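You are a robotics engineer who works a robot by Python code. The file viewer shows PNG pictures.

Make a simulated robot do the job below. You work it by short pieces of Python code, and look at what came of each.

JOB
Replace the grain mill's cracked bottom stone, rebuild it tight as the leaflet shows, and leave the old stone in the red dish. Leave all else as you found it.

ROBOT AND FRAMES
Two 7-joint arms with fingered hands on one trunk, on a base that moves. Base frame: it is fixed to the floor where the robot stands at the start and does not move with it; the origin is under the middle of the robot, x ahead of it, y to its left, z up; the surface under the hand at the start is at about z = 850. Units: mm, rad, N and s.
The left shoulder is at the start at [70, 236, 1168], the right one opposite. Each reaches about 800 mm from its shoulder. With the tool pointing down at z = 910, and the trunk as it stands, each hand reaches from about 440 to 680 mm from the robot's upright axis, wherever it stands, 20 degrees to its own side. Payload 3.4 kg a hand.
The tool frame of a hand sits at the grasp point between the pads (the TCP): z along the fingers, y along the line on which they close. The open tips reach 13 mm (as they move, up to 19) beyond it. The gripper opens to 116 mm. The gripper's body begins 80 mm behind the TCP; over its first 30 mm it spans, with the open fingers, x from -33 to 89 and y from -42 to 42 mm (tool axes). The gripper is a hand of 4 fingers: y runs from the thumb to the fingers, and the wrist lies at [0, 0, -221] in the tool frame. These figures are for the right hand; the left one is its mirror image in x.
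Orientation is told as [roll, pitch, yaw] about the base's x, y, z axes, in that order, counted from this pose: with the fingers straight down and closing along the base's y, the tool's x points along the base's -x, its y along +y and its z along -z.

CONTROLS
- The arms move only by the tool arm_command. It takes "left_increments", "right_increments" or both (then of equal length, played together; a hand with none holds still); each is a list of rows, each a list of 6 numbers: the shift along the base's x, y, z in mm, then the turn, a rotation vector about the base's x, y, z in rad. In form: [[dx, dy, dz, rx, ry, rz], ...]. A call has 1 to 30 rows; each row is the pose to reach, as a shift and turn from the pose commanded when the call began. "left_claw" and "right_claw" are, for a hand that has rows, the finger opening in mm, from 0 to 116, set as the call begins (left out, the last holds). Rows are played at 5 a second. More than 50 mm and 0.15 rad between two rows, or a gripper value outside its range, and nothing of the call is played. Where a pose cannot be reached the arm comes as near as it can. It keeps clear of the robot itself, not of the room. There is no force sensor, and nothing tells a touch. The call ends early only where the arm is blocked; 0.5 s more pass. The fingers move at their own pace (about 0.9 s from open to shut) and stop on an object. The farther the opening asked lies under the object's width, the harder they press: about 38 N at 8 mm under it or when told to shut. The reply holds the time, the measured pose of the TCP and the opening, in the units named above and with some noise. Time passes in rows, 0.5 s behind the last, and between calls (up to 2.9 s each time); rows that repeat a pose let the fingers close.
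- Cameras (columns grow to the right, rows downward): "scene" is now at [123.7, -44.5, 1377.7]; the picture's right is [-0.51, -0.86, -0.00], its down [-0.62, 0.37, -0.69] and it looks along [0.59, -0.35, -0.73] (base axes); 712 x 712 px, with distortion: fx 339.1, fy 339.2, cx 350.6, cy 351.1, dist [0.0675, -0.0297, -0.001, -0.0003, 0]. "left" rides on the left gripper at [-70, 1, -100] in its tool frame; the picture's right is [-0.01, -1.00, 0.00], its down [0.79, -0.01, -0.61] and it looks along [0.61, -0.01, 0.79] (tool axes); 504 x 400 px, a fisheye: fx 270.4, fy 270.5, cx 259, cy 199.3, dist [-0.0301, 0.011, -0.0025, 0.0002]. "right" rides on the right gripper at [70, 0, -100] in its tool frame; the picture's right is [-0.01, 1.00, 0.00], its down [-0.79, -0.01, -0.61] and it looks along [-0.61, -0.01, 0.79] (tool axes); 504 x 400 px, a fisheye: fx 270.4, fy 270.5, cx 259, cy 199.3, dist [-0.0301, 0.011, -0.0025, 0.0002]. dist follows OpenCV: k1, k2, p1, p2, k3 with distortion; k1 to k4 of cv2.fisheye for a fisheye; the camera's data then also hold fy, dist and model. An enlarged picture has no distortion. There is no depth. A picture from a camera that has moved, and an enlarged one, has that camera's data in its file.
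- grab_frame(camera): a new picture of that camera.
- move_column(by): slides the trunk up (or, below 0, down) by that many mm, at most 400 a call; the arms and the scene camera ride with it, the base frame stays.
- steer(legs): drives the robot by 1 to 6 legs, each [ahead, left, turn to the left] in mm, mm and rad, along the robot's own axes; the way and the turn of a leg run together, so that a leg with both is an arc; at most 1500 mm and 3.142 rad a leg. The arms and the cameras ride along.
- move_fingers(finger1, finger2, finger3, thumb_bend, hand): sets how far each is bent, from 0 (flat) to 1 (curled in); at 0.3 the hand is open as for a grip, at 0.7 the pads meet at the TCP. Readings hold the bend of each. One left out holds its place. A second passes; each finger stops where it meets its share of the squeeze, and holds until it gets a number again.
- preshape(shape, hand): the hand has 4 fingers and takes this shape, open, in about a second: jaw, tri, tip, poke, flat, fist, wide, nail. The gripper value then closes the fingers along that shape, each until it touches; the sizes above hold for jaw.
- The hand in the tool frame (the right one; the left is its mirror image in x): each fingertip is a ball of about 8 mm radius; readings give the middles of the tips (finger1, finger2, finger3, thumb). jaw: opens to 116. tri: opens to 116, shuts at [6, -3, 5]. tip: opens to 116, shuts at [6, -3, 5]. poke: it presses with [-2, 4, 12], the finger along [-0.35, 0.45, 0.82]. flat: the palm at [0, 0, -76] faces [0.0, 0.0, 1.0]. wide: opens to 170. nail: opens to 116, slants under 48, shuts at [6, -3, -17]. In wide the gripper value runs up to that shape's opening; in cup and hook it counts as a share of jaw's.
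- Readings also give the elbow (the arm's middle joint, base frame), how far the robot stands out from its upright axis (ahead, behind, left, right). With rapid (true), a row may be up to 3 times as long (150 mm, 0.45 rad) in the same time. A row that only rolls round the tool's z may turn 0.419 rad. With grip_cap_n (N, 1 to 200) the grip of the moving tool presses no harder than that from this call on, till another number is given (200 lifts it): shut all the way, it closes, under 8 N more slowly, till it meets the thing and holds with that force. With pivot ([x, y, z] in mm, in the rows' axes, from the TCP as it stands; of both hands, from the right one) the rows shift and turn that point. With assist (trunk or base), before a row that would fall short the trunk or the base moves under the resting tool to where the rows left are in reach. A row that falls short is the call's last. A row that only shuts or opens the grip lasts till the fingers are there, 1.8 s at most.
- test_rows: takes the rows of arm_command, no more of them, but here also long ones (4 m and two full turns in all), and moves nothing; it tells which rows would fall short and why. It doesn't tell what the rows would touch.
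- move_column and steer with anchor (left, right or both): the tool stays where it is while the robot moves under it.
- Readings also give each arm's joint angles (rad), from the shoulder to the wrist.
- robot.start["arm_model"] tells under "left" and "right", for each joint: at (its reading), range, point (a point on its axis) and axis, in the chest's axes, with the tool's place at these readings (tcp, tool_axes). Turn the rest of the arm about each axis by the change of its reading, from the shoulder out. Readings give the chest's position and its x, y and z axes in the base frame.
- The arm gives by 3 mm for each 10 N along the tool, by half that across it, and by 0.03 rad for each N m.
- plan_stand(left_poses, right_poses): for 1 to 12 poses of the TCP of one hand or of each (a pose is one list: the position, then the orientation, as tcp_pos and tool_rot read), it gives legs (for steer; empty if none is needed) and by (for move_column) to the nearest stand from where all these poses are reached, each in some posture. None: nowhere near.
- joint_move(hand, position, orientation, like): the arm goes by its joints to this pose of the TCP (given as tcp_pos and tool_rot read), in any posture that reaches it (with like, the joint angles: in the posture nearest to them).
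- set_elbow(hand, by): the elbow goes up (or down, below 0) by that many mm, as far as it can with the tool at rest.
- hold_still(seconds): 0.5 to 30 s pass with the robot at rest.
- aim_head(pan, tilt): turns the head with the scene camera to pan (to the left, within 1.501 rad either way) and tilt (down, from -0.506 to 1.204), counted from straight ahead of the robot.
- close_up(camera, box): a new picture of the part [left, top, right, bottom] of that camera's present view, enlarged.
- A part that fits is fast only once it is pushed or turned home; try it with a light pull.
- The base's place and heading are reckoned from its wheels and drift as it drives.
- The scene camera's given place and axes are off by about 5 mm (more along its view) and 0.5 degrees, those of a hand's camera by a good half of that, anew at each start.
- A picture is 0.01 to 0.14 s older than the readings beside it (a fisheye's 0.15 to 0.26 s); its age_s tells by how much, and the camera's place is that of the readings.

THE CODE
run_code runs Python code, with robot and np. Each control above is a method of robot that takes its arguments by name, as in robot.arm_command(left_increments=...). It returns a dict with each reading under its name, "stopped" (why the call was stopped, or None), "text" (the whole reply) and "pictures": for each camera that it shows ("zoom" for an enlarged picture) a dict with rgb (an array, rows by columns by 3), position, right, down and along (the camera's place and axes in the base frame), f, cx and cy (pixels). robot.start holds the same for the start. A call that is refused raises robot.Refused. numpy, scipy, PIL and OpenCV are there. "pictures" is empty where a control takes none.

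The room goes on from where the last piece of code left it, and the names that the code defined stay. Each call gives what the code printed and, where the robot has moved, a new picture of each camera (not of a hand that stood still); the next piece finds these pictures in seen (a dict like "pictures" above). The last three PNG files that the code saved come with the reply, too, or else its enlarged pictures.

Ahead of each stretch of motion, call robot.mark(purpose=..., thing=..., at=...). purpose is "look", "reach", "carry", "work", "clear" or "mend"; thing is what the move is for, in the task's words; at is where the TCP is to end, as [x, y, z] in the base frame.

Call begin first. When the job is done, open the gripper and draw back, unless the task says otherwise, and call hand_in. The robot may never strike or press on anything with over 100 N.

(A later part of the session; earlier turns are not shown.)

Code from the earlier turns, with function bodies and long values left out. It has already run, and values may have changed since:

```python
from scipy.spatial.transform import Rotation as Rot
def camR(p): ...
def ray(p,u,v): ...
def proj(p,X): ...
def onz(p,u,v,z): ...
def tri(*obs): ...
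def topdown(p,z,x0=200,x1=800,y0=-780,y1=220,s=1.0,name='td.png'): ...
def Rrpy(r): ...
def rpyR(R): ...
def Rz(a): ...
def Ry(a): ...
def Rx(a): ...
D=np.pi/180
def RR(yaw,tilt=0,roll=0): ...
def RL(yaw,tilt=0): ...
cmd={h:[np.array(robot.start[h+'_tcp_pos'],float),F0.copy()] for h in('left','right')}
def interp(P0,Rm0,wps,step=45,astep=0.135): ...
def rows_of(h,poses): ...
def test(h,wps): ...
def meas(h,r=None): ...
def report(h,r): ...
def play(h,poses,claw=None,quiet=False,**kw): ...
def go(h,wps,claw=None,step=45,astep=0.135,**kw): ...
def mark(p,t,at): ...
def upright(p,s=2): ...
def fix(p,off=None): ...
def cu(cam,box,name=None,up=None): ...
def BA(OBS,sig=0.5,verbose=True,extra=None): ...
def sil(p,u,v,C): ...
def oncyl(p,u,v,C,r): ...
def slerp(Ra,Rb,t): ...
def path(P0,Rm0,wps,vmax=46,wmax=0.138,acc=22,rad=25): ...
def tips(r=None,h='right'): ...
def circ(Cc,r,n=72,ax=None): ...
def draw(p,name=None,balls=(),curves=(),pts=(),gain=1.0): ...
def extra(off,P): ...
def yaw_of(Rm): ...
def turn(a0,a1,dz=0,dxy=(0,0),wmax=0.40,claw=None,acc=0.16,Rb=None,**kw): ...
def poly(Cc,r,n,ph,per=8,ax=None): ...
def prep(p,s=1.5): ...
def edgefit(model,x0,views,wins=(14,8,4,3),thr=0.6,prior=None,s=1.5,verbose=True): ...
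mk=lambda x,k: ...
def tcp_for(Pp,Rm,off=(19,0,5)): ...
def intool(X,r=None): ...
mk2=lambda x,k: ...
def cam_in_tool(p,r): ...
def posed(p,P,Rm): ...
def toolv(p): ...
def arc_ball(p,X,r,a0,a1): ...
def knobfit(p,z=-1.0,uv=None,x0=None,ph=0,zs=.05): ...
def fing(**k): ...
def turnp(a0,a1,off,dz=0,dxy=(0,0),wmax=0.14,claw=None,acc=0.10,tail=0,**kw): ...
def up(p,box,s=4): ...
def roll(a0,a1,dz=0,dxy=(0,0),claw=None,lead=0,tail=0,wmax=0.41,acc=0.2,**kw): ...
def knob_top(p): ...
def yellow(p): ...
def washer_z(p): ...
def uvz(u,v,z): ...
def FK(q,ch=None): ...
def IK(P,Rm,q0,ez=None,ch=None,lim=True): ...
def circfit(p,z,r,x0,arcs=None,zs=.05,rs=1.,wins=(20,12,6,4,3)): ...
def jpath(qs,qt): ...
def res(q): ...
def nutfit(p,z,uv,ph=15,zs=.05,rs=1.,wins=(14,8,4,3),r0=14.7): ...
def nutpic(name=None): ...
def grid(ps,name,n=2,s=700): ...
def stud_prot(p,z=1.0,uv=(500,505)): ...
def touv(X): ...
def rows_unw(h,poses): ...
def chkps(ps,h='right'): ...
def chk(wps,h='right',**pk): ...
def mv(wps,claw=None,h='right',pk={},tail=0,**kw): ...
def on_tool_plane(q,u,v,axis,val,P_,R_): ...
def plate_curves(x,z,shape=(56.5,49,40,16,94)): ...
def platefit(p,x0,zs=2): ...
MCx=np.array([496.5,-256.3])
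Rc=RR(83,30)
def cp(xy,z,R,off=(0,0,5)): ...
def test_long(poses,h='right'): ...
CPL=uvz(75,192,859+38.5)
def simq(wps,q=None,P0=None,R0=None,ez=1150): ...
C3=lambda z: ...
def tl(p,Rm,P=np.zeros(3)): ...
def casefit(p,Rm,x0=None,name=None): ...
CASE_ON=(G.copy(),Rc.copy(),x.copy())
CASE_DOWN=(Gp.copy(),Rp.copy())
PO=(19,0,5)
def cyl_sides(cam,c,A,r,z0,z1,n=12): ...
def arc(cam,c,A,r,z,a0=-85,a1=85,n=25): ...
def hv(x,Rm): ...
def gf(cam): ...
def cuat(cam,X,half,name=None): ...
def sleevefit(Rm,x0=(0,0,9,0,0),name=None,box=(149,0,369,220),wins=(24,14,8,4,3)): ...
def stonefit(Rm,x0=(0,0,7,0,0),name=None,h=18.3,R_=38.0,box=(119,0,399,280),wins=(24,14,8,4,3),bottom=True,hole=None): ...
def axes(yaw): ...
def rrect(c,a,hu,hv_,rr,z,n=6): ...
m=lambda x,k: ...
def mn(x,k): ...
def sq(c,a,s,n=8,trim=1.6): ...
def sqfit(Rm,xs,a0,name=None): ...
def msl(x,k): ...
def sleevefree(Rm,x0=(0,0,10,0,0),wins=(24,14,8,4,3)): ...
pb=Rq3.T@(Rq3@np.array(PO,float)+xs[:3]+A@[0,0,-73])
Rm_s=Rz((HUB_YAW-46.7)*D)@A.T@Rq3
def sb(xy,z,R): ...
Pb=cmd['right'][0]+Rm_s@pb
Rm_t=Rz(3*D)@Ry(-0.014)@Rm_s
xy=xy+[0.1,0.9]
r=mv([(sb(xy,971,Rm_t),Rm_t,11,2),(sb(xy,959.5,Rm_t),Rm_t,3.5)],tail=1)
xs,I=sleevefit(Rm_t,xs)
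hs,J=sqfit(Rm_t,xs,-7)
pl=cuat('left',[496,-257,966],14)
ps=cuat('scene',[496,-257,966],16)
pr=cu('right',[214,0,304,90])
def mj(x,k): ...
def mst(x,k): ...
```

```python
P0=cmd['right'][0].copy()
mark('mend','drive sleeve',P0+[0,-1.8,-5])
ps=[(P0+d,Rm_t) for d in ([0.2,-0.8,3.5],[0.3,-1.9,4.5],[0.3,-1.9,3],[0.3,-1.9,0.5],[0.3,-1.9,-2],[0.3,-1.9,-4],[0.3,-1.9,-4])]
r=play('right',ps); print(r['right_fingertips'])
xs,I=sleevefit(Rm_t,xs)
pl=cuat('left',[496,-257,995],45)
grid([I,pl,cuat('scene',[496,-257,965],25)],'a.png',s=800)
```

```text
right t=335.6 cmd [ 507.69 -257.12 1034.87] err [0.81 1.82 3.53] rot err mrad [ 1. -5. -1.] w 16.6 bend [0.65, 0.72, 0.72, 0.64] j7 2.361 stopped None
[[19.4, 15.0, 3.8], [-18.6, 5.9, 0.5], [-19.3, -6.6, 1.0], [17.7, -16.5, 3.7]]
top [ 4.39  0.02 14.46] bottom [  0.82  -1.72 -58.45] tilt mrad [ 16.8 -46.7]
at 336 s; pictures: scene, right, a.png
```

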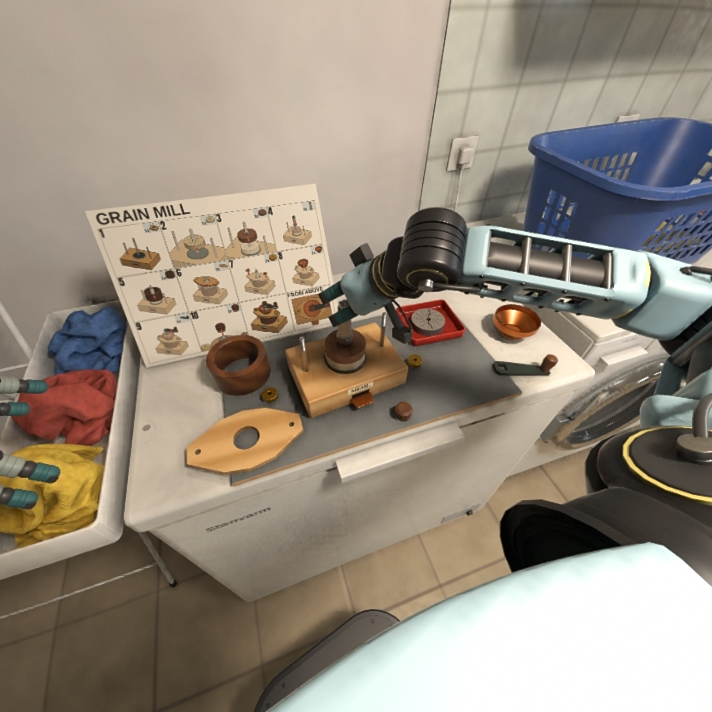

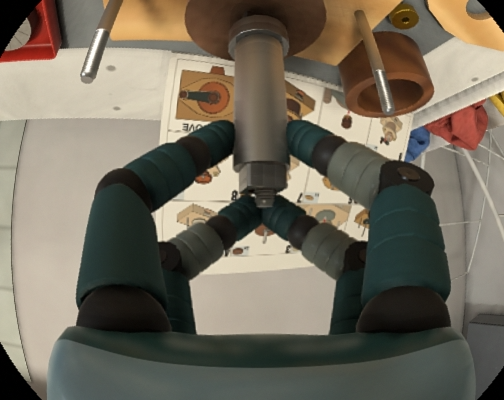

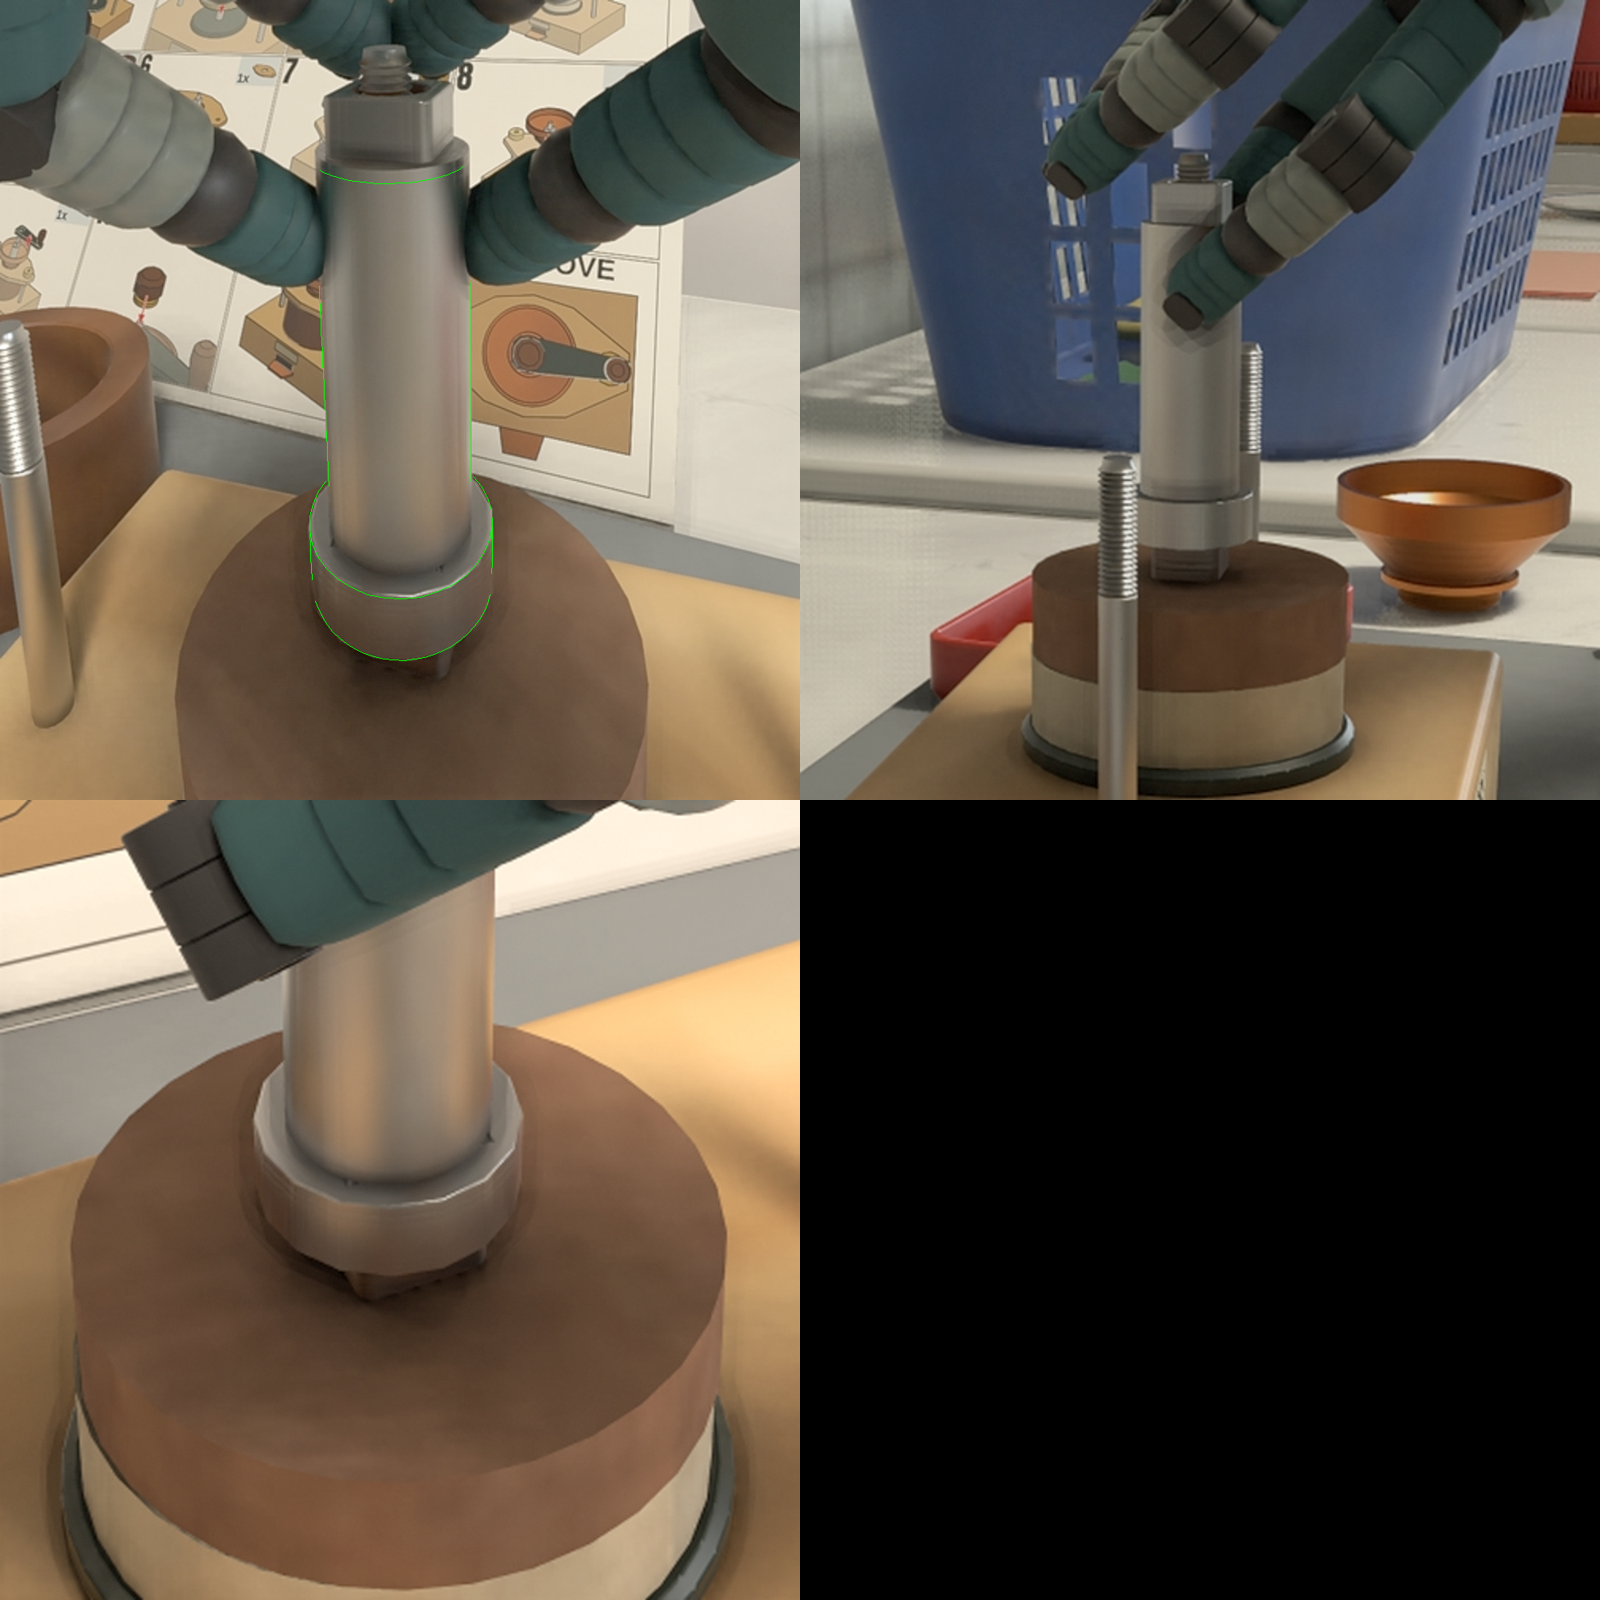

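```python
P0=cmd['right'][0].copy(); g0=P0+Rm_t@PO
Rm_u=Rx(-0.025)@Rm_t
Pu=g0+[0,0.2,6.5]-Rm_u@PO
r=play('right',[(P0+[0,0,5],Rm_t),(Pu,Rm_u),(Pu,Rm_u)]); print(r['right_fingertips'])
xs,I=sleevefit(Rm_u,xs+[0,0,2,0,0])
pl=cuat('left',[496,-257,966],14); ps=cuat('scene',[496,-257,966],16)
grid([I,draw(pl,gain=1.8),draw(ps,gain=1.8)],'a.png',s=966)
```

```text
right t=336.6 cmd [ 507.69 -256.51 1041.33] err [0.51 1.51 0.27] rot err mrad [ 1.  5. -1.] w 15.8 bend [0.65, 0.72, 0.72, 0.64] j7 2.36 stopped None
[[18.4, 15.6, 4.3], [-18.6, 5.9, 0.5], [-19.3, -6.6, 1.0], [17.7, -16.5, 3.7]]
top [ 3.43  0.3  15.2 ] bottom [  1.56  -0.69 -57.77] tilt mrad [ -1.4 -26.2]
at 337 s; pictures: scene, a.png
```

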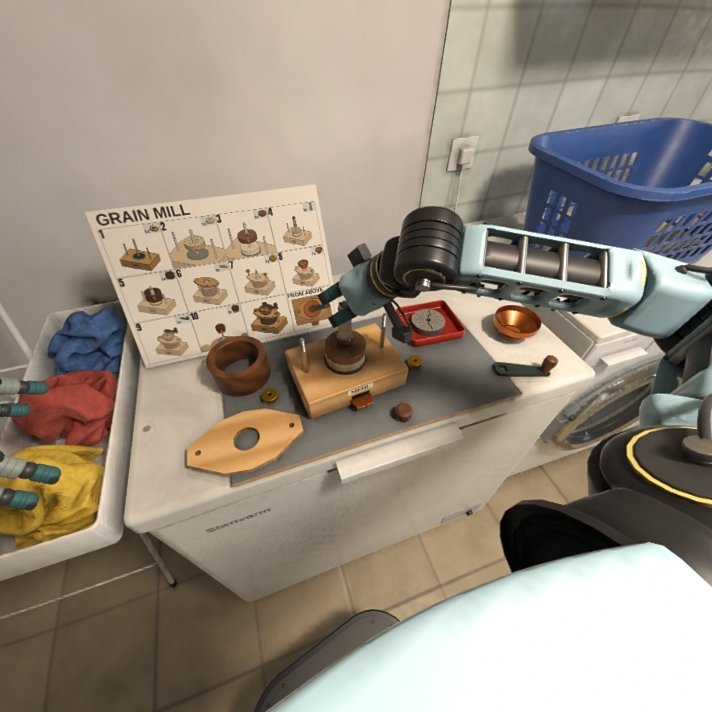

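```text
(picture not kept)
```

```python
P0=cmd['right'][0].copy()
ps=[(P0+[-0.4,-0.1,d],Rm_u) for d in (-1,-2.5,-4.5,-6.5,-8,-8)]
r=play('right',ps); print(r['right_fingertips'])
xs,I=sleevefit(Rm_u,xs)
pl=cuat('left',[496,-257,966],14); ps=cuat('scene',[496,-257,966],16)
grid([I,draw(pl,gain=1.8),draw(ps,gain=1.8)],'a.png',s=800)
```

```text
right t=337.8 cmd [ 507.29 -256.61 1033.33] err [ 0.01  0.91 -0.63] rot err mrad [ 1.  7. -0.] w 15.7 bend [0.65, 0.72, 0.72, 0.64] j7 2.37 stopped None
[[18.4, 15.6, 4.3], [-18.6, 5.9, 0.5], [-19.3, -6.6, 1.0], [17.7, -16.5, 3.7]]
top [ 3.17  0.25 15.36] bottom [  1.62  -0.62 -57.62] tilt mrad [ -0.5 -21.7]
at 338 s; pictures: scene, right, a.png
```

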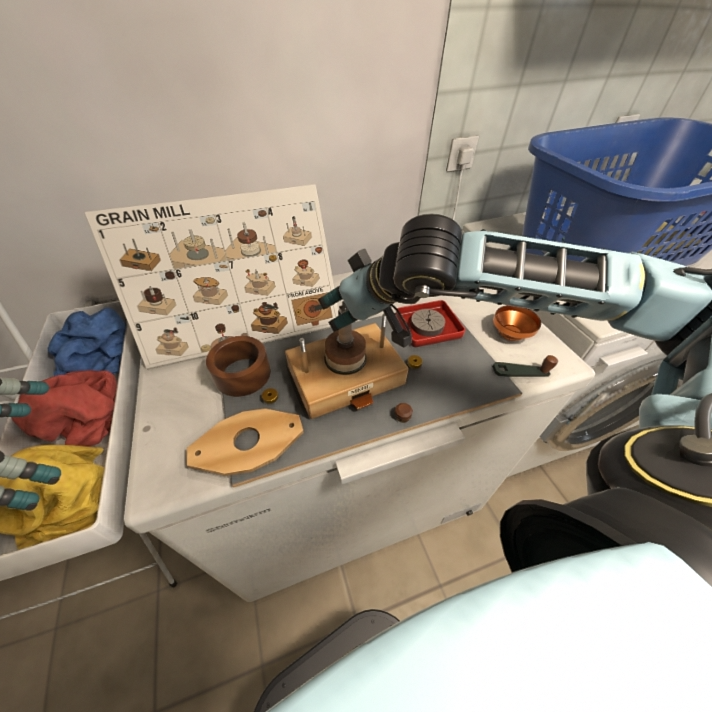

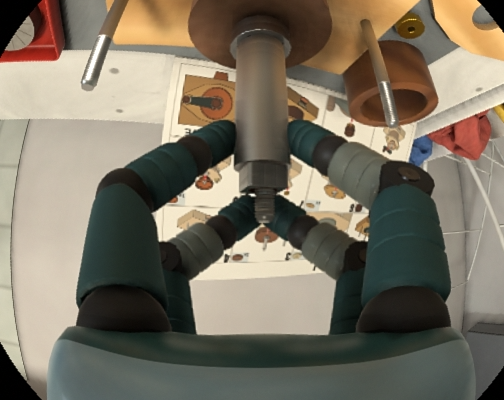

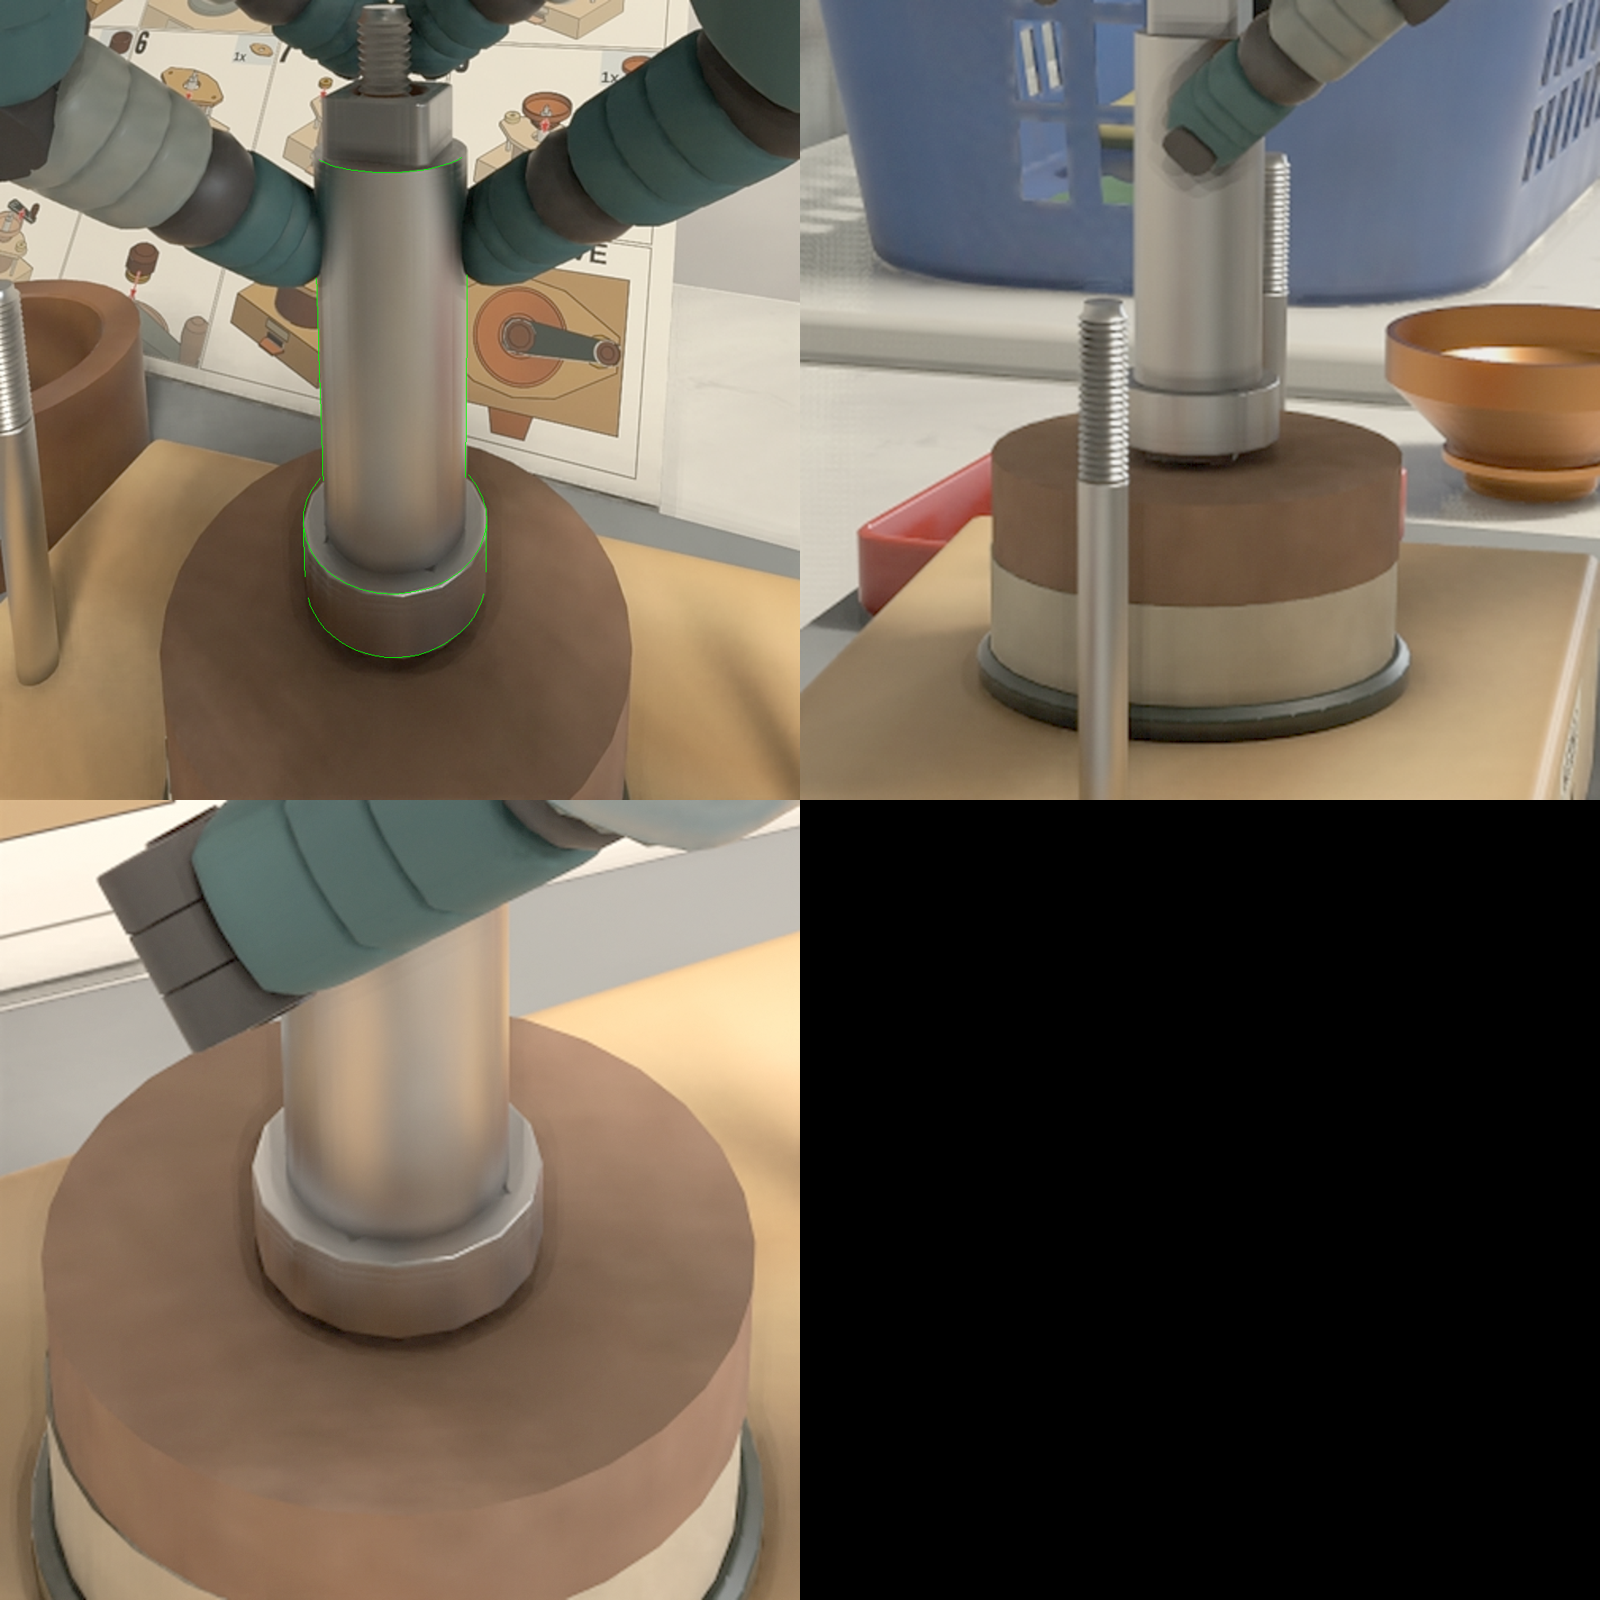

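```python
P0=cmd['right'][0]+[0,0,-2.3]
r=play('right',[(P0,Rm_u)])
mark('clear','drive sleeve',P0+[0,0,30])
ps=[(P0,Rm_u)]*2+path(P0,Rm_u,[(P0+[0,0,30],Rm_u,25)])
r=play('right',ps+[ps[-1]],claw=70)
xs,I=sleevefit(Rm_u,xs+[0,0,-30,0,0]); hs,J=sqfit(Rm_u,xs,-7); SQ_YAW=hs
pl=cuat('left',[496,-257,1005],36)
grid([I,J,draw(pl,gain=1.6)],'a.png',s=900)
```

```text
right t=338.3 cmd [ 507.29 -256.61 1031.03] err [0.21 0.51 1.27] rot err mrad [ 1.  7. -0.] w 15.7 bend [0.65, 0.72, 0.72, 0.64] j7 2.37 stopped None
right t=340.8 cmd [ 507.29 -256.61 1061.03] err [ 1.11 -0.19  0.17] rot err mrad [1. 7. 2.] w 69.6 bend [0.46, 0.46, 0.46, 0.46] j7 2.337 stopped None
top [  4.92   1.14 -13.04] bottom [ -0.25   0.28 -85.85] tilt mrad [  8.3 -70.4]
square heading -11.0 [ 0.21 -0.08  7.87  9.15]
at 341 s; pictures: scene, right, a.png
```

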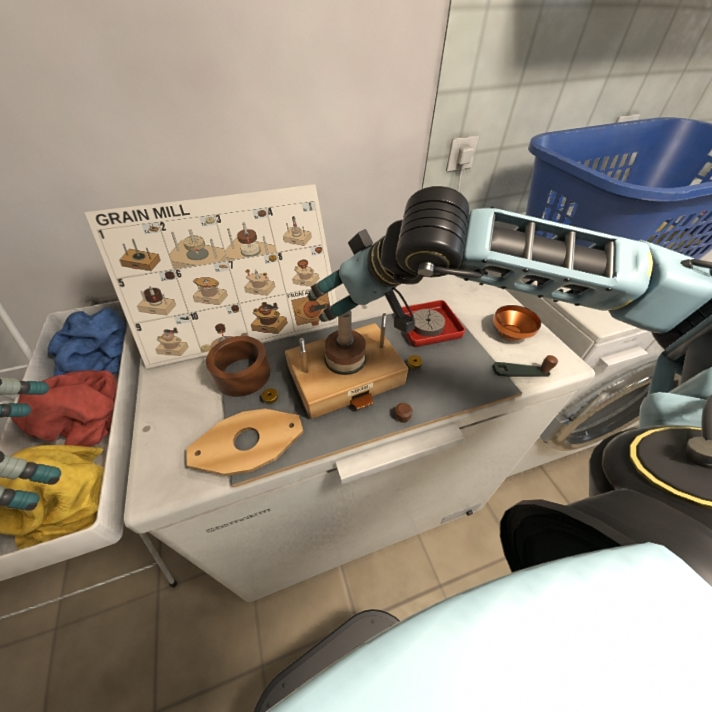

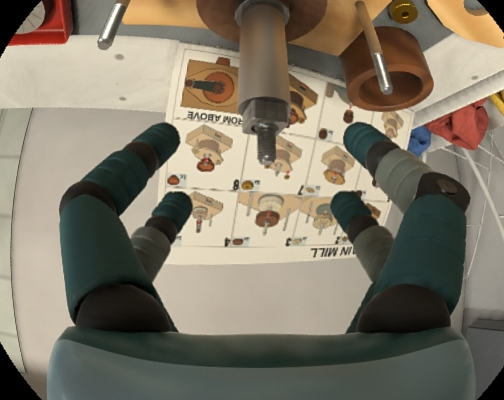

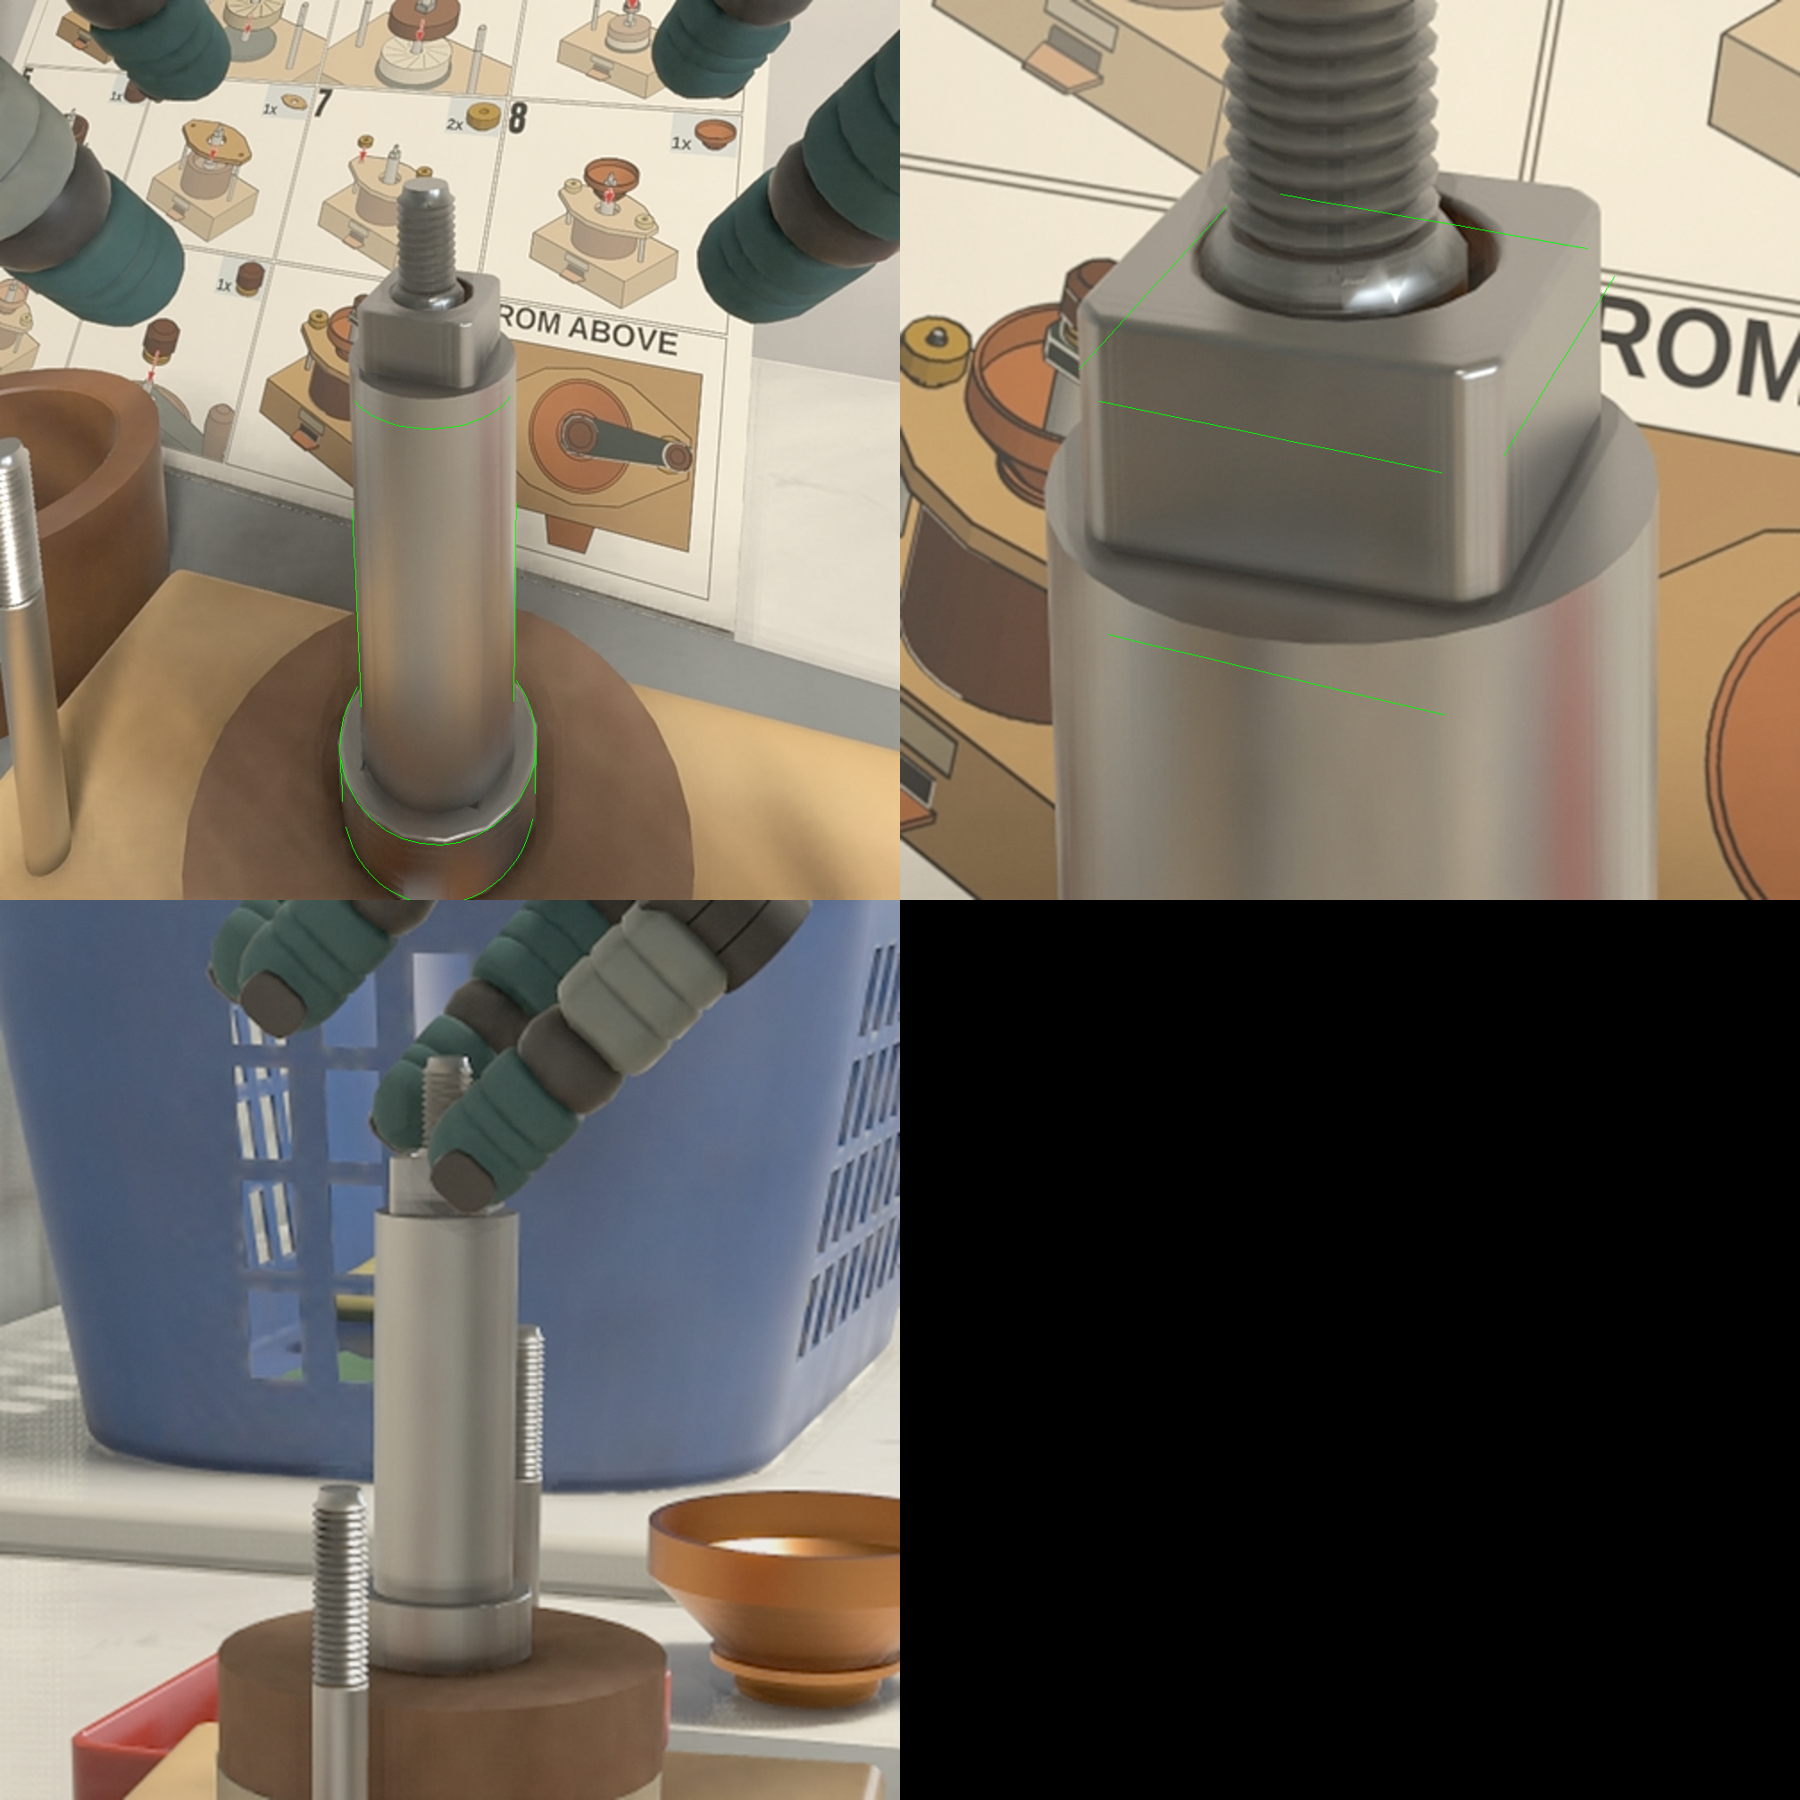

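```python
Gp,Rp=CASE_DOWN; Gp=Gp+[-1.0,0.2,0.5]
mark('reach','case ring',Gp)
wps=[(cp((497,-252),1084,RR(9,42),PO),RR(9,42),None,18),(cp((540,-175),1078,RR(6,36),PO),RR(6,36),None,50),(Gp+[0,0,110],Rp,None,50),(Gp+[0,0,40],Rp),(Gp,Rp,16)]
for P,R in path(cmd['right'][0],cmd['right'][1],wps):
    g=P+R@PO; t1=P+R@[19,-66,5]; print(np.round(g),'thumb',np.round(t1),'d axis',round(np.linalg.norm(t1[:2]-MCx)),'d Lpost',round(np.linalg.norm(t1[:2]-[506.2,-179.1])))
r=mv(wps,claw=116,tail=1)
pr=cu('right',[109,0,409,300])
def casefit(p,Rm,x0=None,name=None,tilt=.03):
    tv=tl(p,Rm); g=Rm@np.array([0,0,5.]); cam=tv['position']
    def m(x,k):
        A=Rot.from_rotvec([x[3],x[4],0]).as_matrix(); c=g+x[:3]
        return [arc(cam,c,A,54.9,0,-180,180,73),arc(cam,c,A,54.9,-55.6,-60,60,31),arc(cam,c,A,41.3,0,-180,180,61)]+cyl_sides(cam,c,A,54.9,-52,-4,13)
    x=edgefit(m,[0,0,17,0,0] if x0 is None else x0,[tv],prior=[5,5,4,tilt,tilt],wins=(16,10,6,4,3),verbose=False)
    A=Rot.from_rotvec([x[3],x[4],0]).as_matrix()
    print('top',hv(x,Rm),'bottom',hv(x[:3]+A@[0,0,-55.6],Rm),'lean',hv(A[:,2]*1000,Rm)[:2].round(0))
    return x,draw(tv,name,curves=m(x,0),gain=1.5)
xc,I=casefit(pr,Rp,name='a.png')
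```

```text
[ 497. -256. 1058.] thumb [ 508. -321. 1057.] d axis 66 d Lpost 142
[ 503. -241. 1083.] thumb [ 513. -306. 1083.] d axis 53 d Lpost 128
[ 524. -204. 1080.] thumb [ 532. -269. 1080.] d axis 38 d Lpost 94
[ 544. -168. 1068.] thumb [ 551. -234. 1068.] d axis 59 d Lpost 71
[ 561. -137. 1046.] thumb [ 568. -202. 1046.] d axis 89 d Lpost 66
[ 578. -107. 1020.] thumb [ 584. -172. 1020.] d axis 121 d Lpost 78
[590. -85. 987.] thumb [ 596. -150.  987.] d axis 145 d Lpost 94
[591. -82. 945.] thumb [ 597. -147.  945.] d axis 148 d Lpost 96
[591. -82. 916.] thumb [ 597. -147.  916.] d axis 148 d Lpost 96
[591. -82. 900.] thumb [ 597. -147.  900.] d axis 148 d Lpost 96
[591. -82. 889.] thumb [ 597. -147.  889.] d axis 148 d Lpost 96
right t=344.0 cmd [605.29 -80.51 902.83] err [-1.09  0.71 -0.43] rot err mrad [-3. -1. -3.] w 115.1 bend [0.3, 0.3, 0.3, 0.3] j7 2.538 stopped None
top [-0.5  -1.56 19.03] bottom [ -0.41  -1.72 -36.57] lean [-2.  3.]
at 344 s; pictures: scene, right, a.png
```

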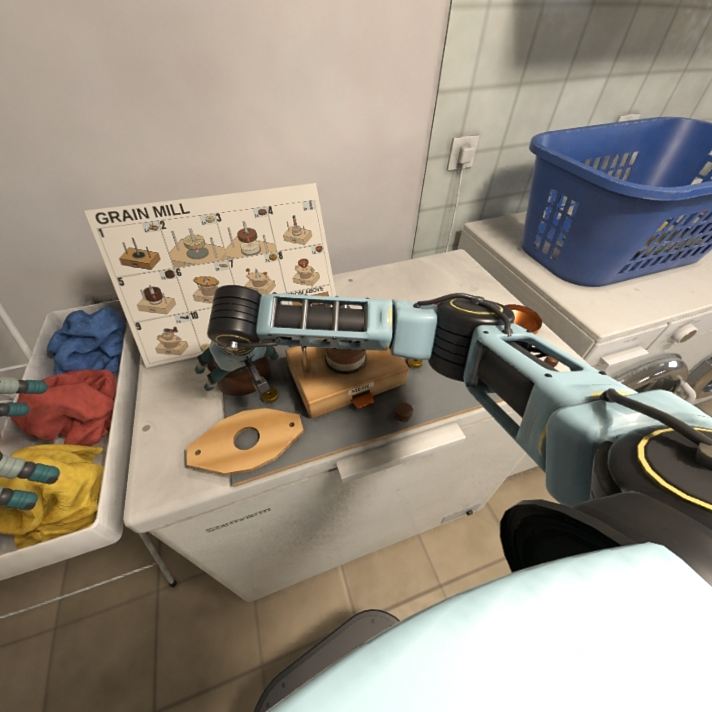

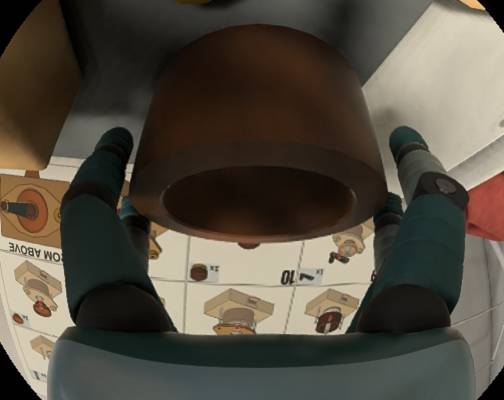

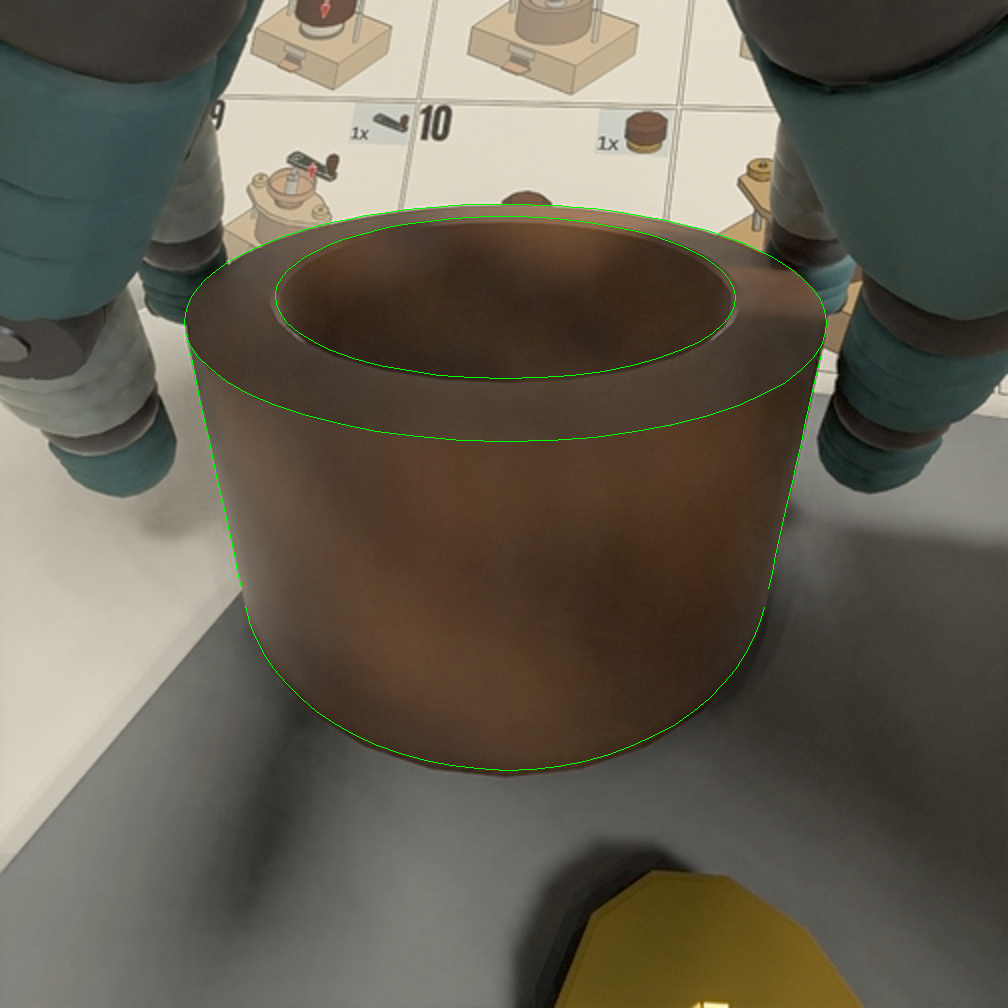

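```python
a,b=axes(5)
Gp=Gp-1.0*a-1.3*b+[0,0,2.3]
r=play('right',[(Gp,Rp)]*3,claw=90,grip_cap_n=20); print(r['right_fingertips'],r['right_elbow'])
xc,I=casefit(cu('right',[109,0,409,300]),Rp,xc,name='a.png')
```

```text
right t=345.0 cmd [606.4  -81.71 905.13] err [ 0.4   0.91 -0.23] rot err mrad [-1. -0. -4.] w 106.0 bend [0.36, 0.35, 0.35, 0.34] j7 2.531 stopped None
[[19.4, 56.7, 5.8], [-19.5, 59.1, 5.7], [-18.8, -58.9, 5.7], [17.8, -57.2, 5.8]] [307.7, -336.1, 1088.0]
top [ 0.24 -0.12 16.83] bottom [  0.34  -0.35 -38.77] lean [-2.  4.]
at 345 s; pictures: scene, right, a.png
```

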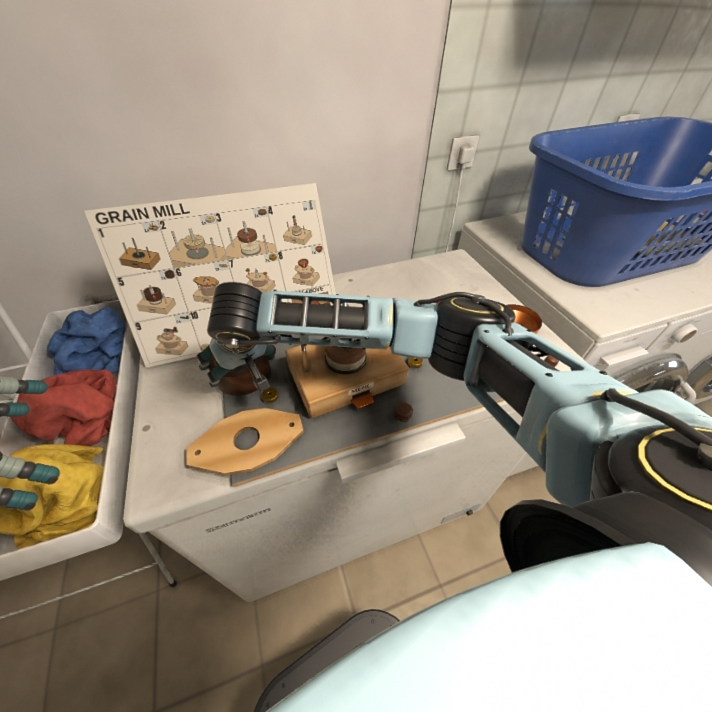

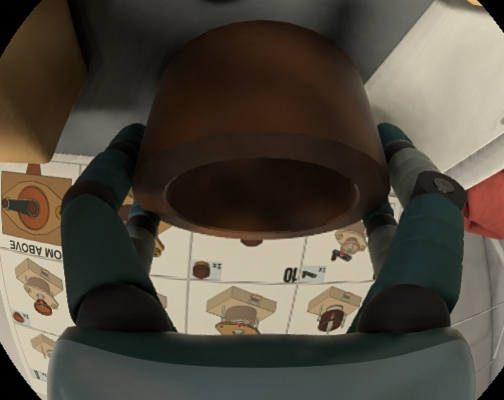

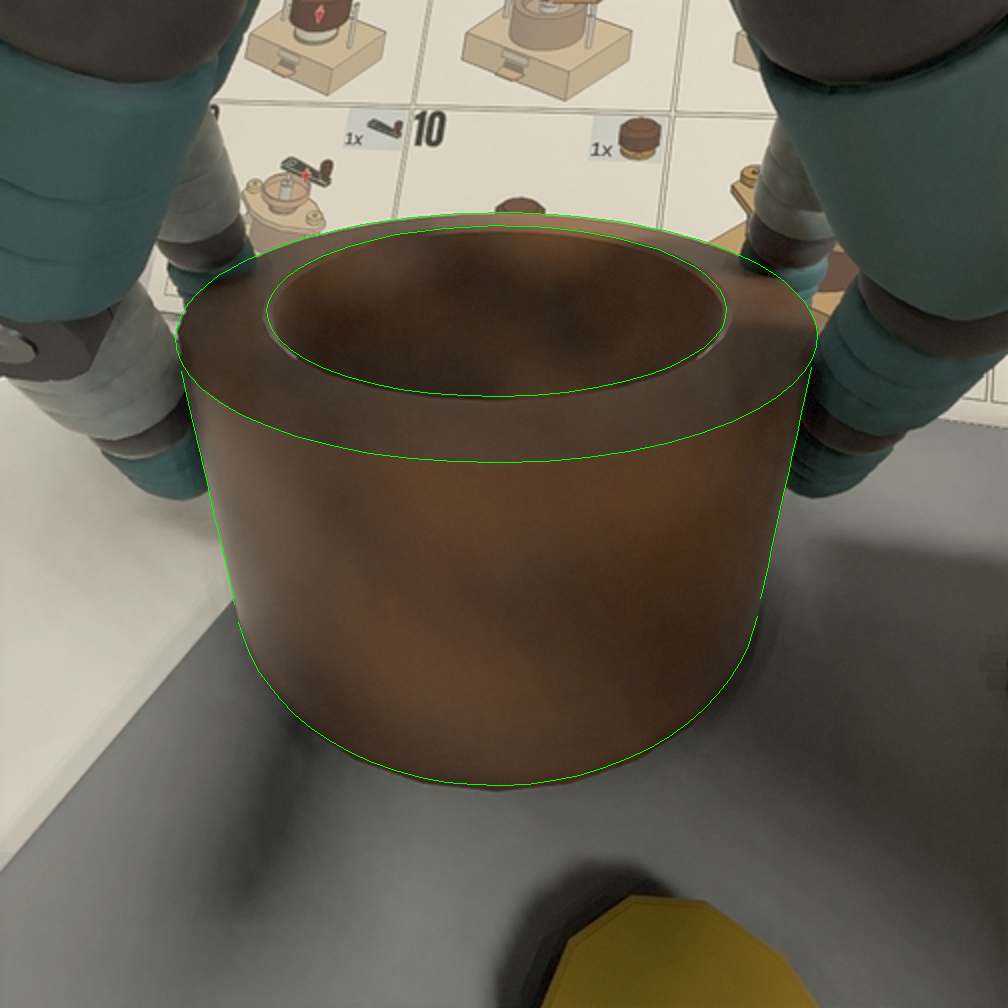

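```python
G=CASE_ON[0]+[-0.3,-0.4,0]
gz=lambda z: G+[0,0,z-954]
mark('carry','case ring',G)
wps=[(Gp+[0,0,30],Rp,22,15),(cp(CPL,1015,Rp),Rp,None,60),(cp((540,-170),1114,RR(45,30)),RR(45,30),None,45),(gz(1112),Rc,None,14),(gz(1030),Rc,32),(gz(1003),Rc,16)]
for P,R in path(cmd['right'][0],cmd['right'][1],wps):
    g=P+R@[0,0,5]; print(np.round(g), 'bottom',round(g[2]-39.3),'d axis',round(np.linalg.norm(g[:2]-MCx)),'d Lpost',round(np.linalg.norm(g[:2]-[506.2,-179.1])))
r=mv(wps,tail=1); print(r['right_elbow'])
xc,I=casefit(cu('right',[109,0,409,300]),Rc,xc*[0,0,1,0,0])
def relfit(zb,rr=38.0,zr=(925,950),verbose=True):
    "case against the stones, from the two side cameras"
    out=[];ims=[];rows=[]
    for cam,half in (('left',42),('scene',42)):
        p=cuat(cam,[496,-257,(zb+zr[0])/2+8],half); c0=fix(p)['position']; v=np.array([496,-257.])-c0[:2]; v/=np.linalg.norm(v); n=np.array([v[1],-v[0]])
        ms=lambda x,k: cyl_sides(c0,np.r_[np.array([496,-257.])+x[0]*n,0],np.eye(3),x[1],zr[0],zr[1],14)
        mc=lambda x,k: cyl_sides(c0,np.r_[np.array([496,-257.])+x[0]*n,0],np.eye(3),x[1],zb+2,zb+16,14)
        s=edgefit(ms,[0,rr],[p],wins=(26,12,6,3),verbose=False); c=edgefit(mc,[s[0],55],[p],wins=(26,12,6,3),verbose=False)
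        print(cam,'stone',s.round(2),'case',c.round(2)); rows.append(n); out.append(s[0]-c[0]); ims.append(draw(p,curves=ms(s,0)+mc(c,0),gain=1.6))
    d=np.linalg.solve(np.array(rows),np.array(out)); print('shift needed',d.round(2))
    return d,ims
d,ims=relfit(964)
grid([I]+ims,'a.png',s=900)
```

```text
[609. -81. 915.] bottom 875 d axis 208 d Lpost 142
[609. -81. 944.] bottom 905 d axis 208 d Lpost 142
[608. -81. 988.] bottom 948 d axis 208 d Lpost 141
[ 600.  -92. 1027.] bottom 988 d axis 194 d Lpost 128
[ 587. -109. 1047.] bottom 1008 d axis 173 d Lpost 107
[ 574. -126. 1066.] bottom 1026 d axis 151 d Lpost 86
[ 561. -143. 1084.] bottom 1045 d axis 130 d Lpost 65
[ 548. -160. 1102.] bottom 1063 d axis 109 d Lpost 46
[ 537. -177. 1112.] bottom 1073 d axis 89 d Lpost 31
[ 527. -195. 1113.] bottom 1074 d axis 69 d Lpost 26
[ 519. -212. 1113.] bottom 1074 d axis 49 d Lpost 35
[ 510. -230. 1113.] bottom 1073 d axis 30 d Lpost 51
[ 501. -247. 1112.] bottom 1073 d axis 10 d Lpost 69
[ 496. -258. 1094.] bottom 1055 d axis 2 d Lpost 80
[ 496. -258. 1063.] bottom 1024 d axis 2 d Lpost 80
[ 496. -258. 1034.] bottom 994 d axis 2 d Lpost 80
[ 496. -258. 1014.] bottom 975 d axis 2 d Lpost 80
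[ 496. -258. 1003.] bottom 964 d axis 2 d Lpost 80
right t=350.2 cmd [ 495.3  -260.48 1007.33] err [ 0.1   1.48 -0.73] rot err mrad [ 0. -1. -0.] w 108.2 bend [0.36, 0.35, 0.35, 0.33] j7 0.611 stopped None
[199.3, -471.5, 1133.8]
top [-0.64 -0.16 14.59] bottom [  0.5   -0.29 -40.99] lean [-21.   2.]
left stone [-0.29 37.4 ] case [ 0.57 54.89]
scene stone [-1.4  39.36] case [ 0.26 56.69]
shift needed [0.78 1.47]
at 350 s; pictures: scene, right, a.png
```

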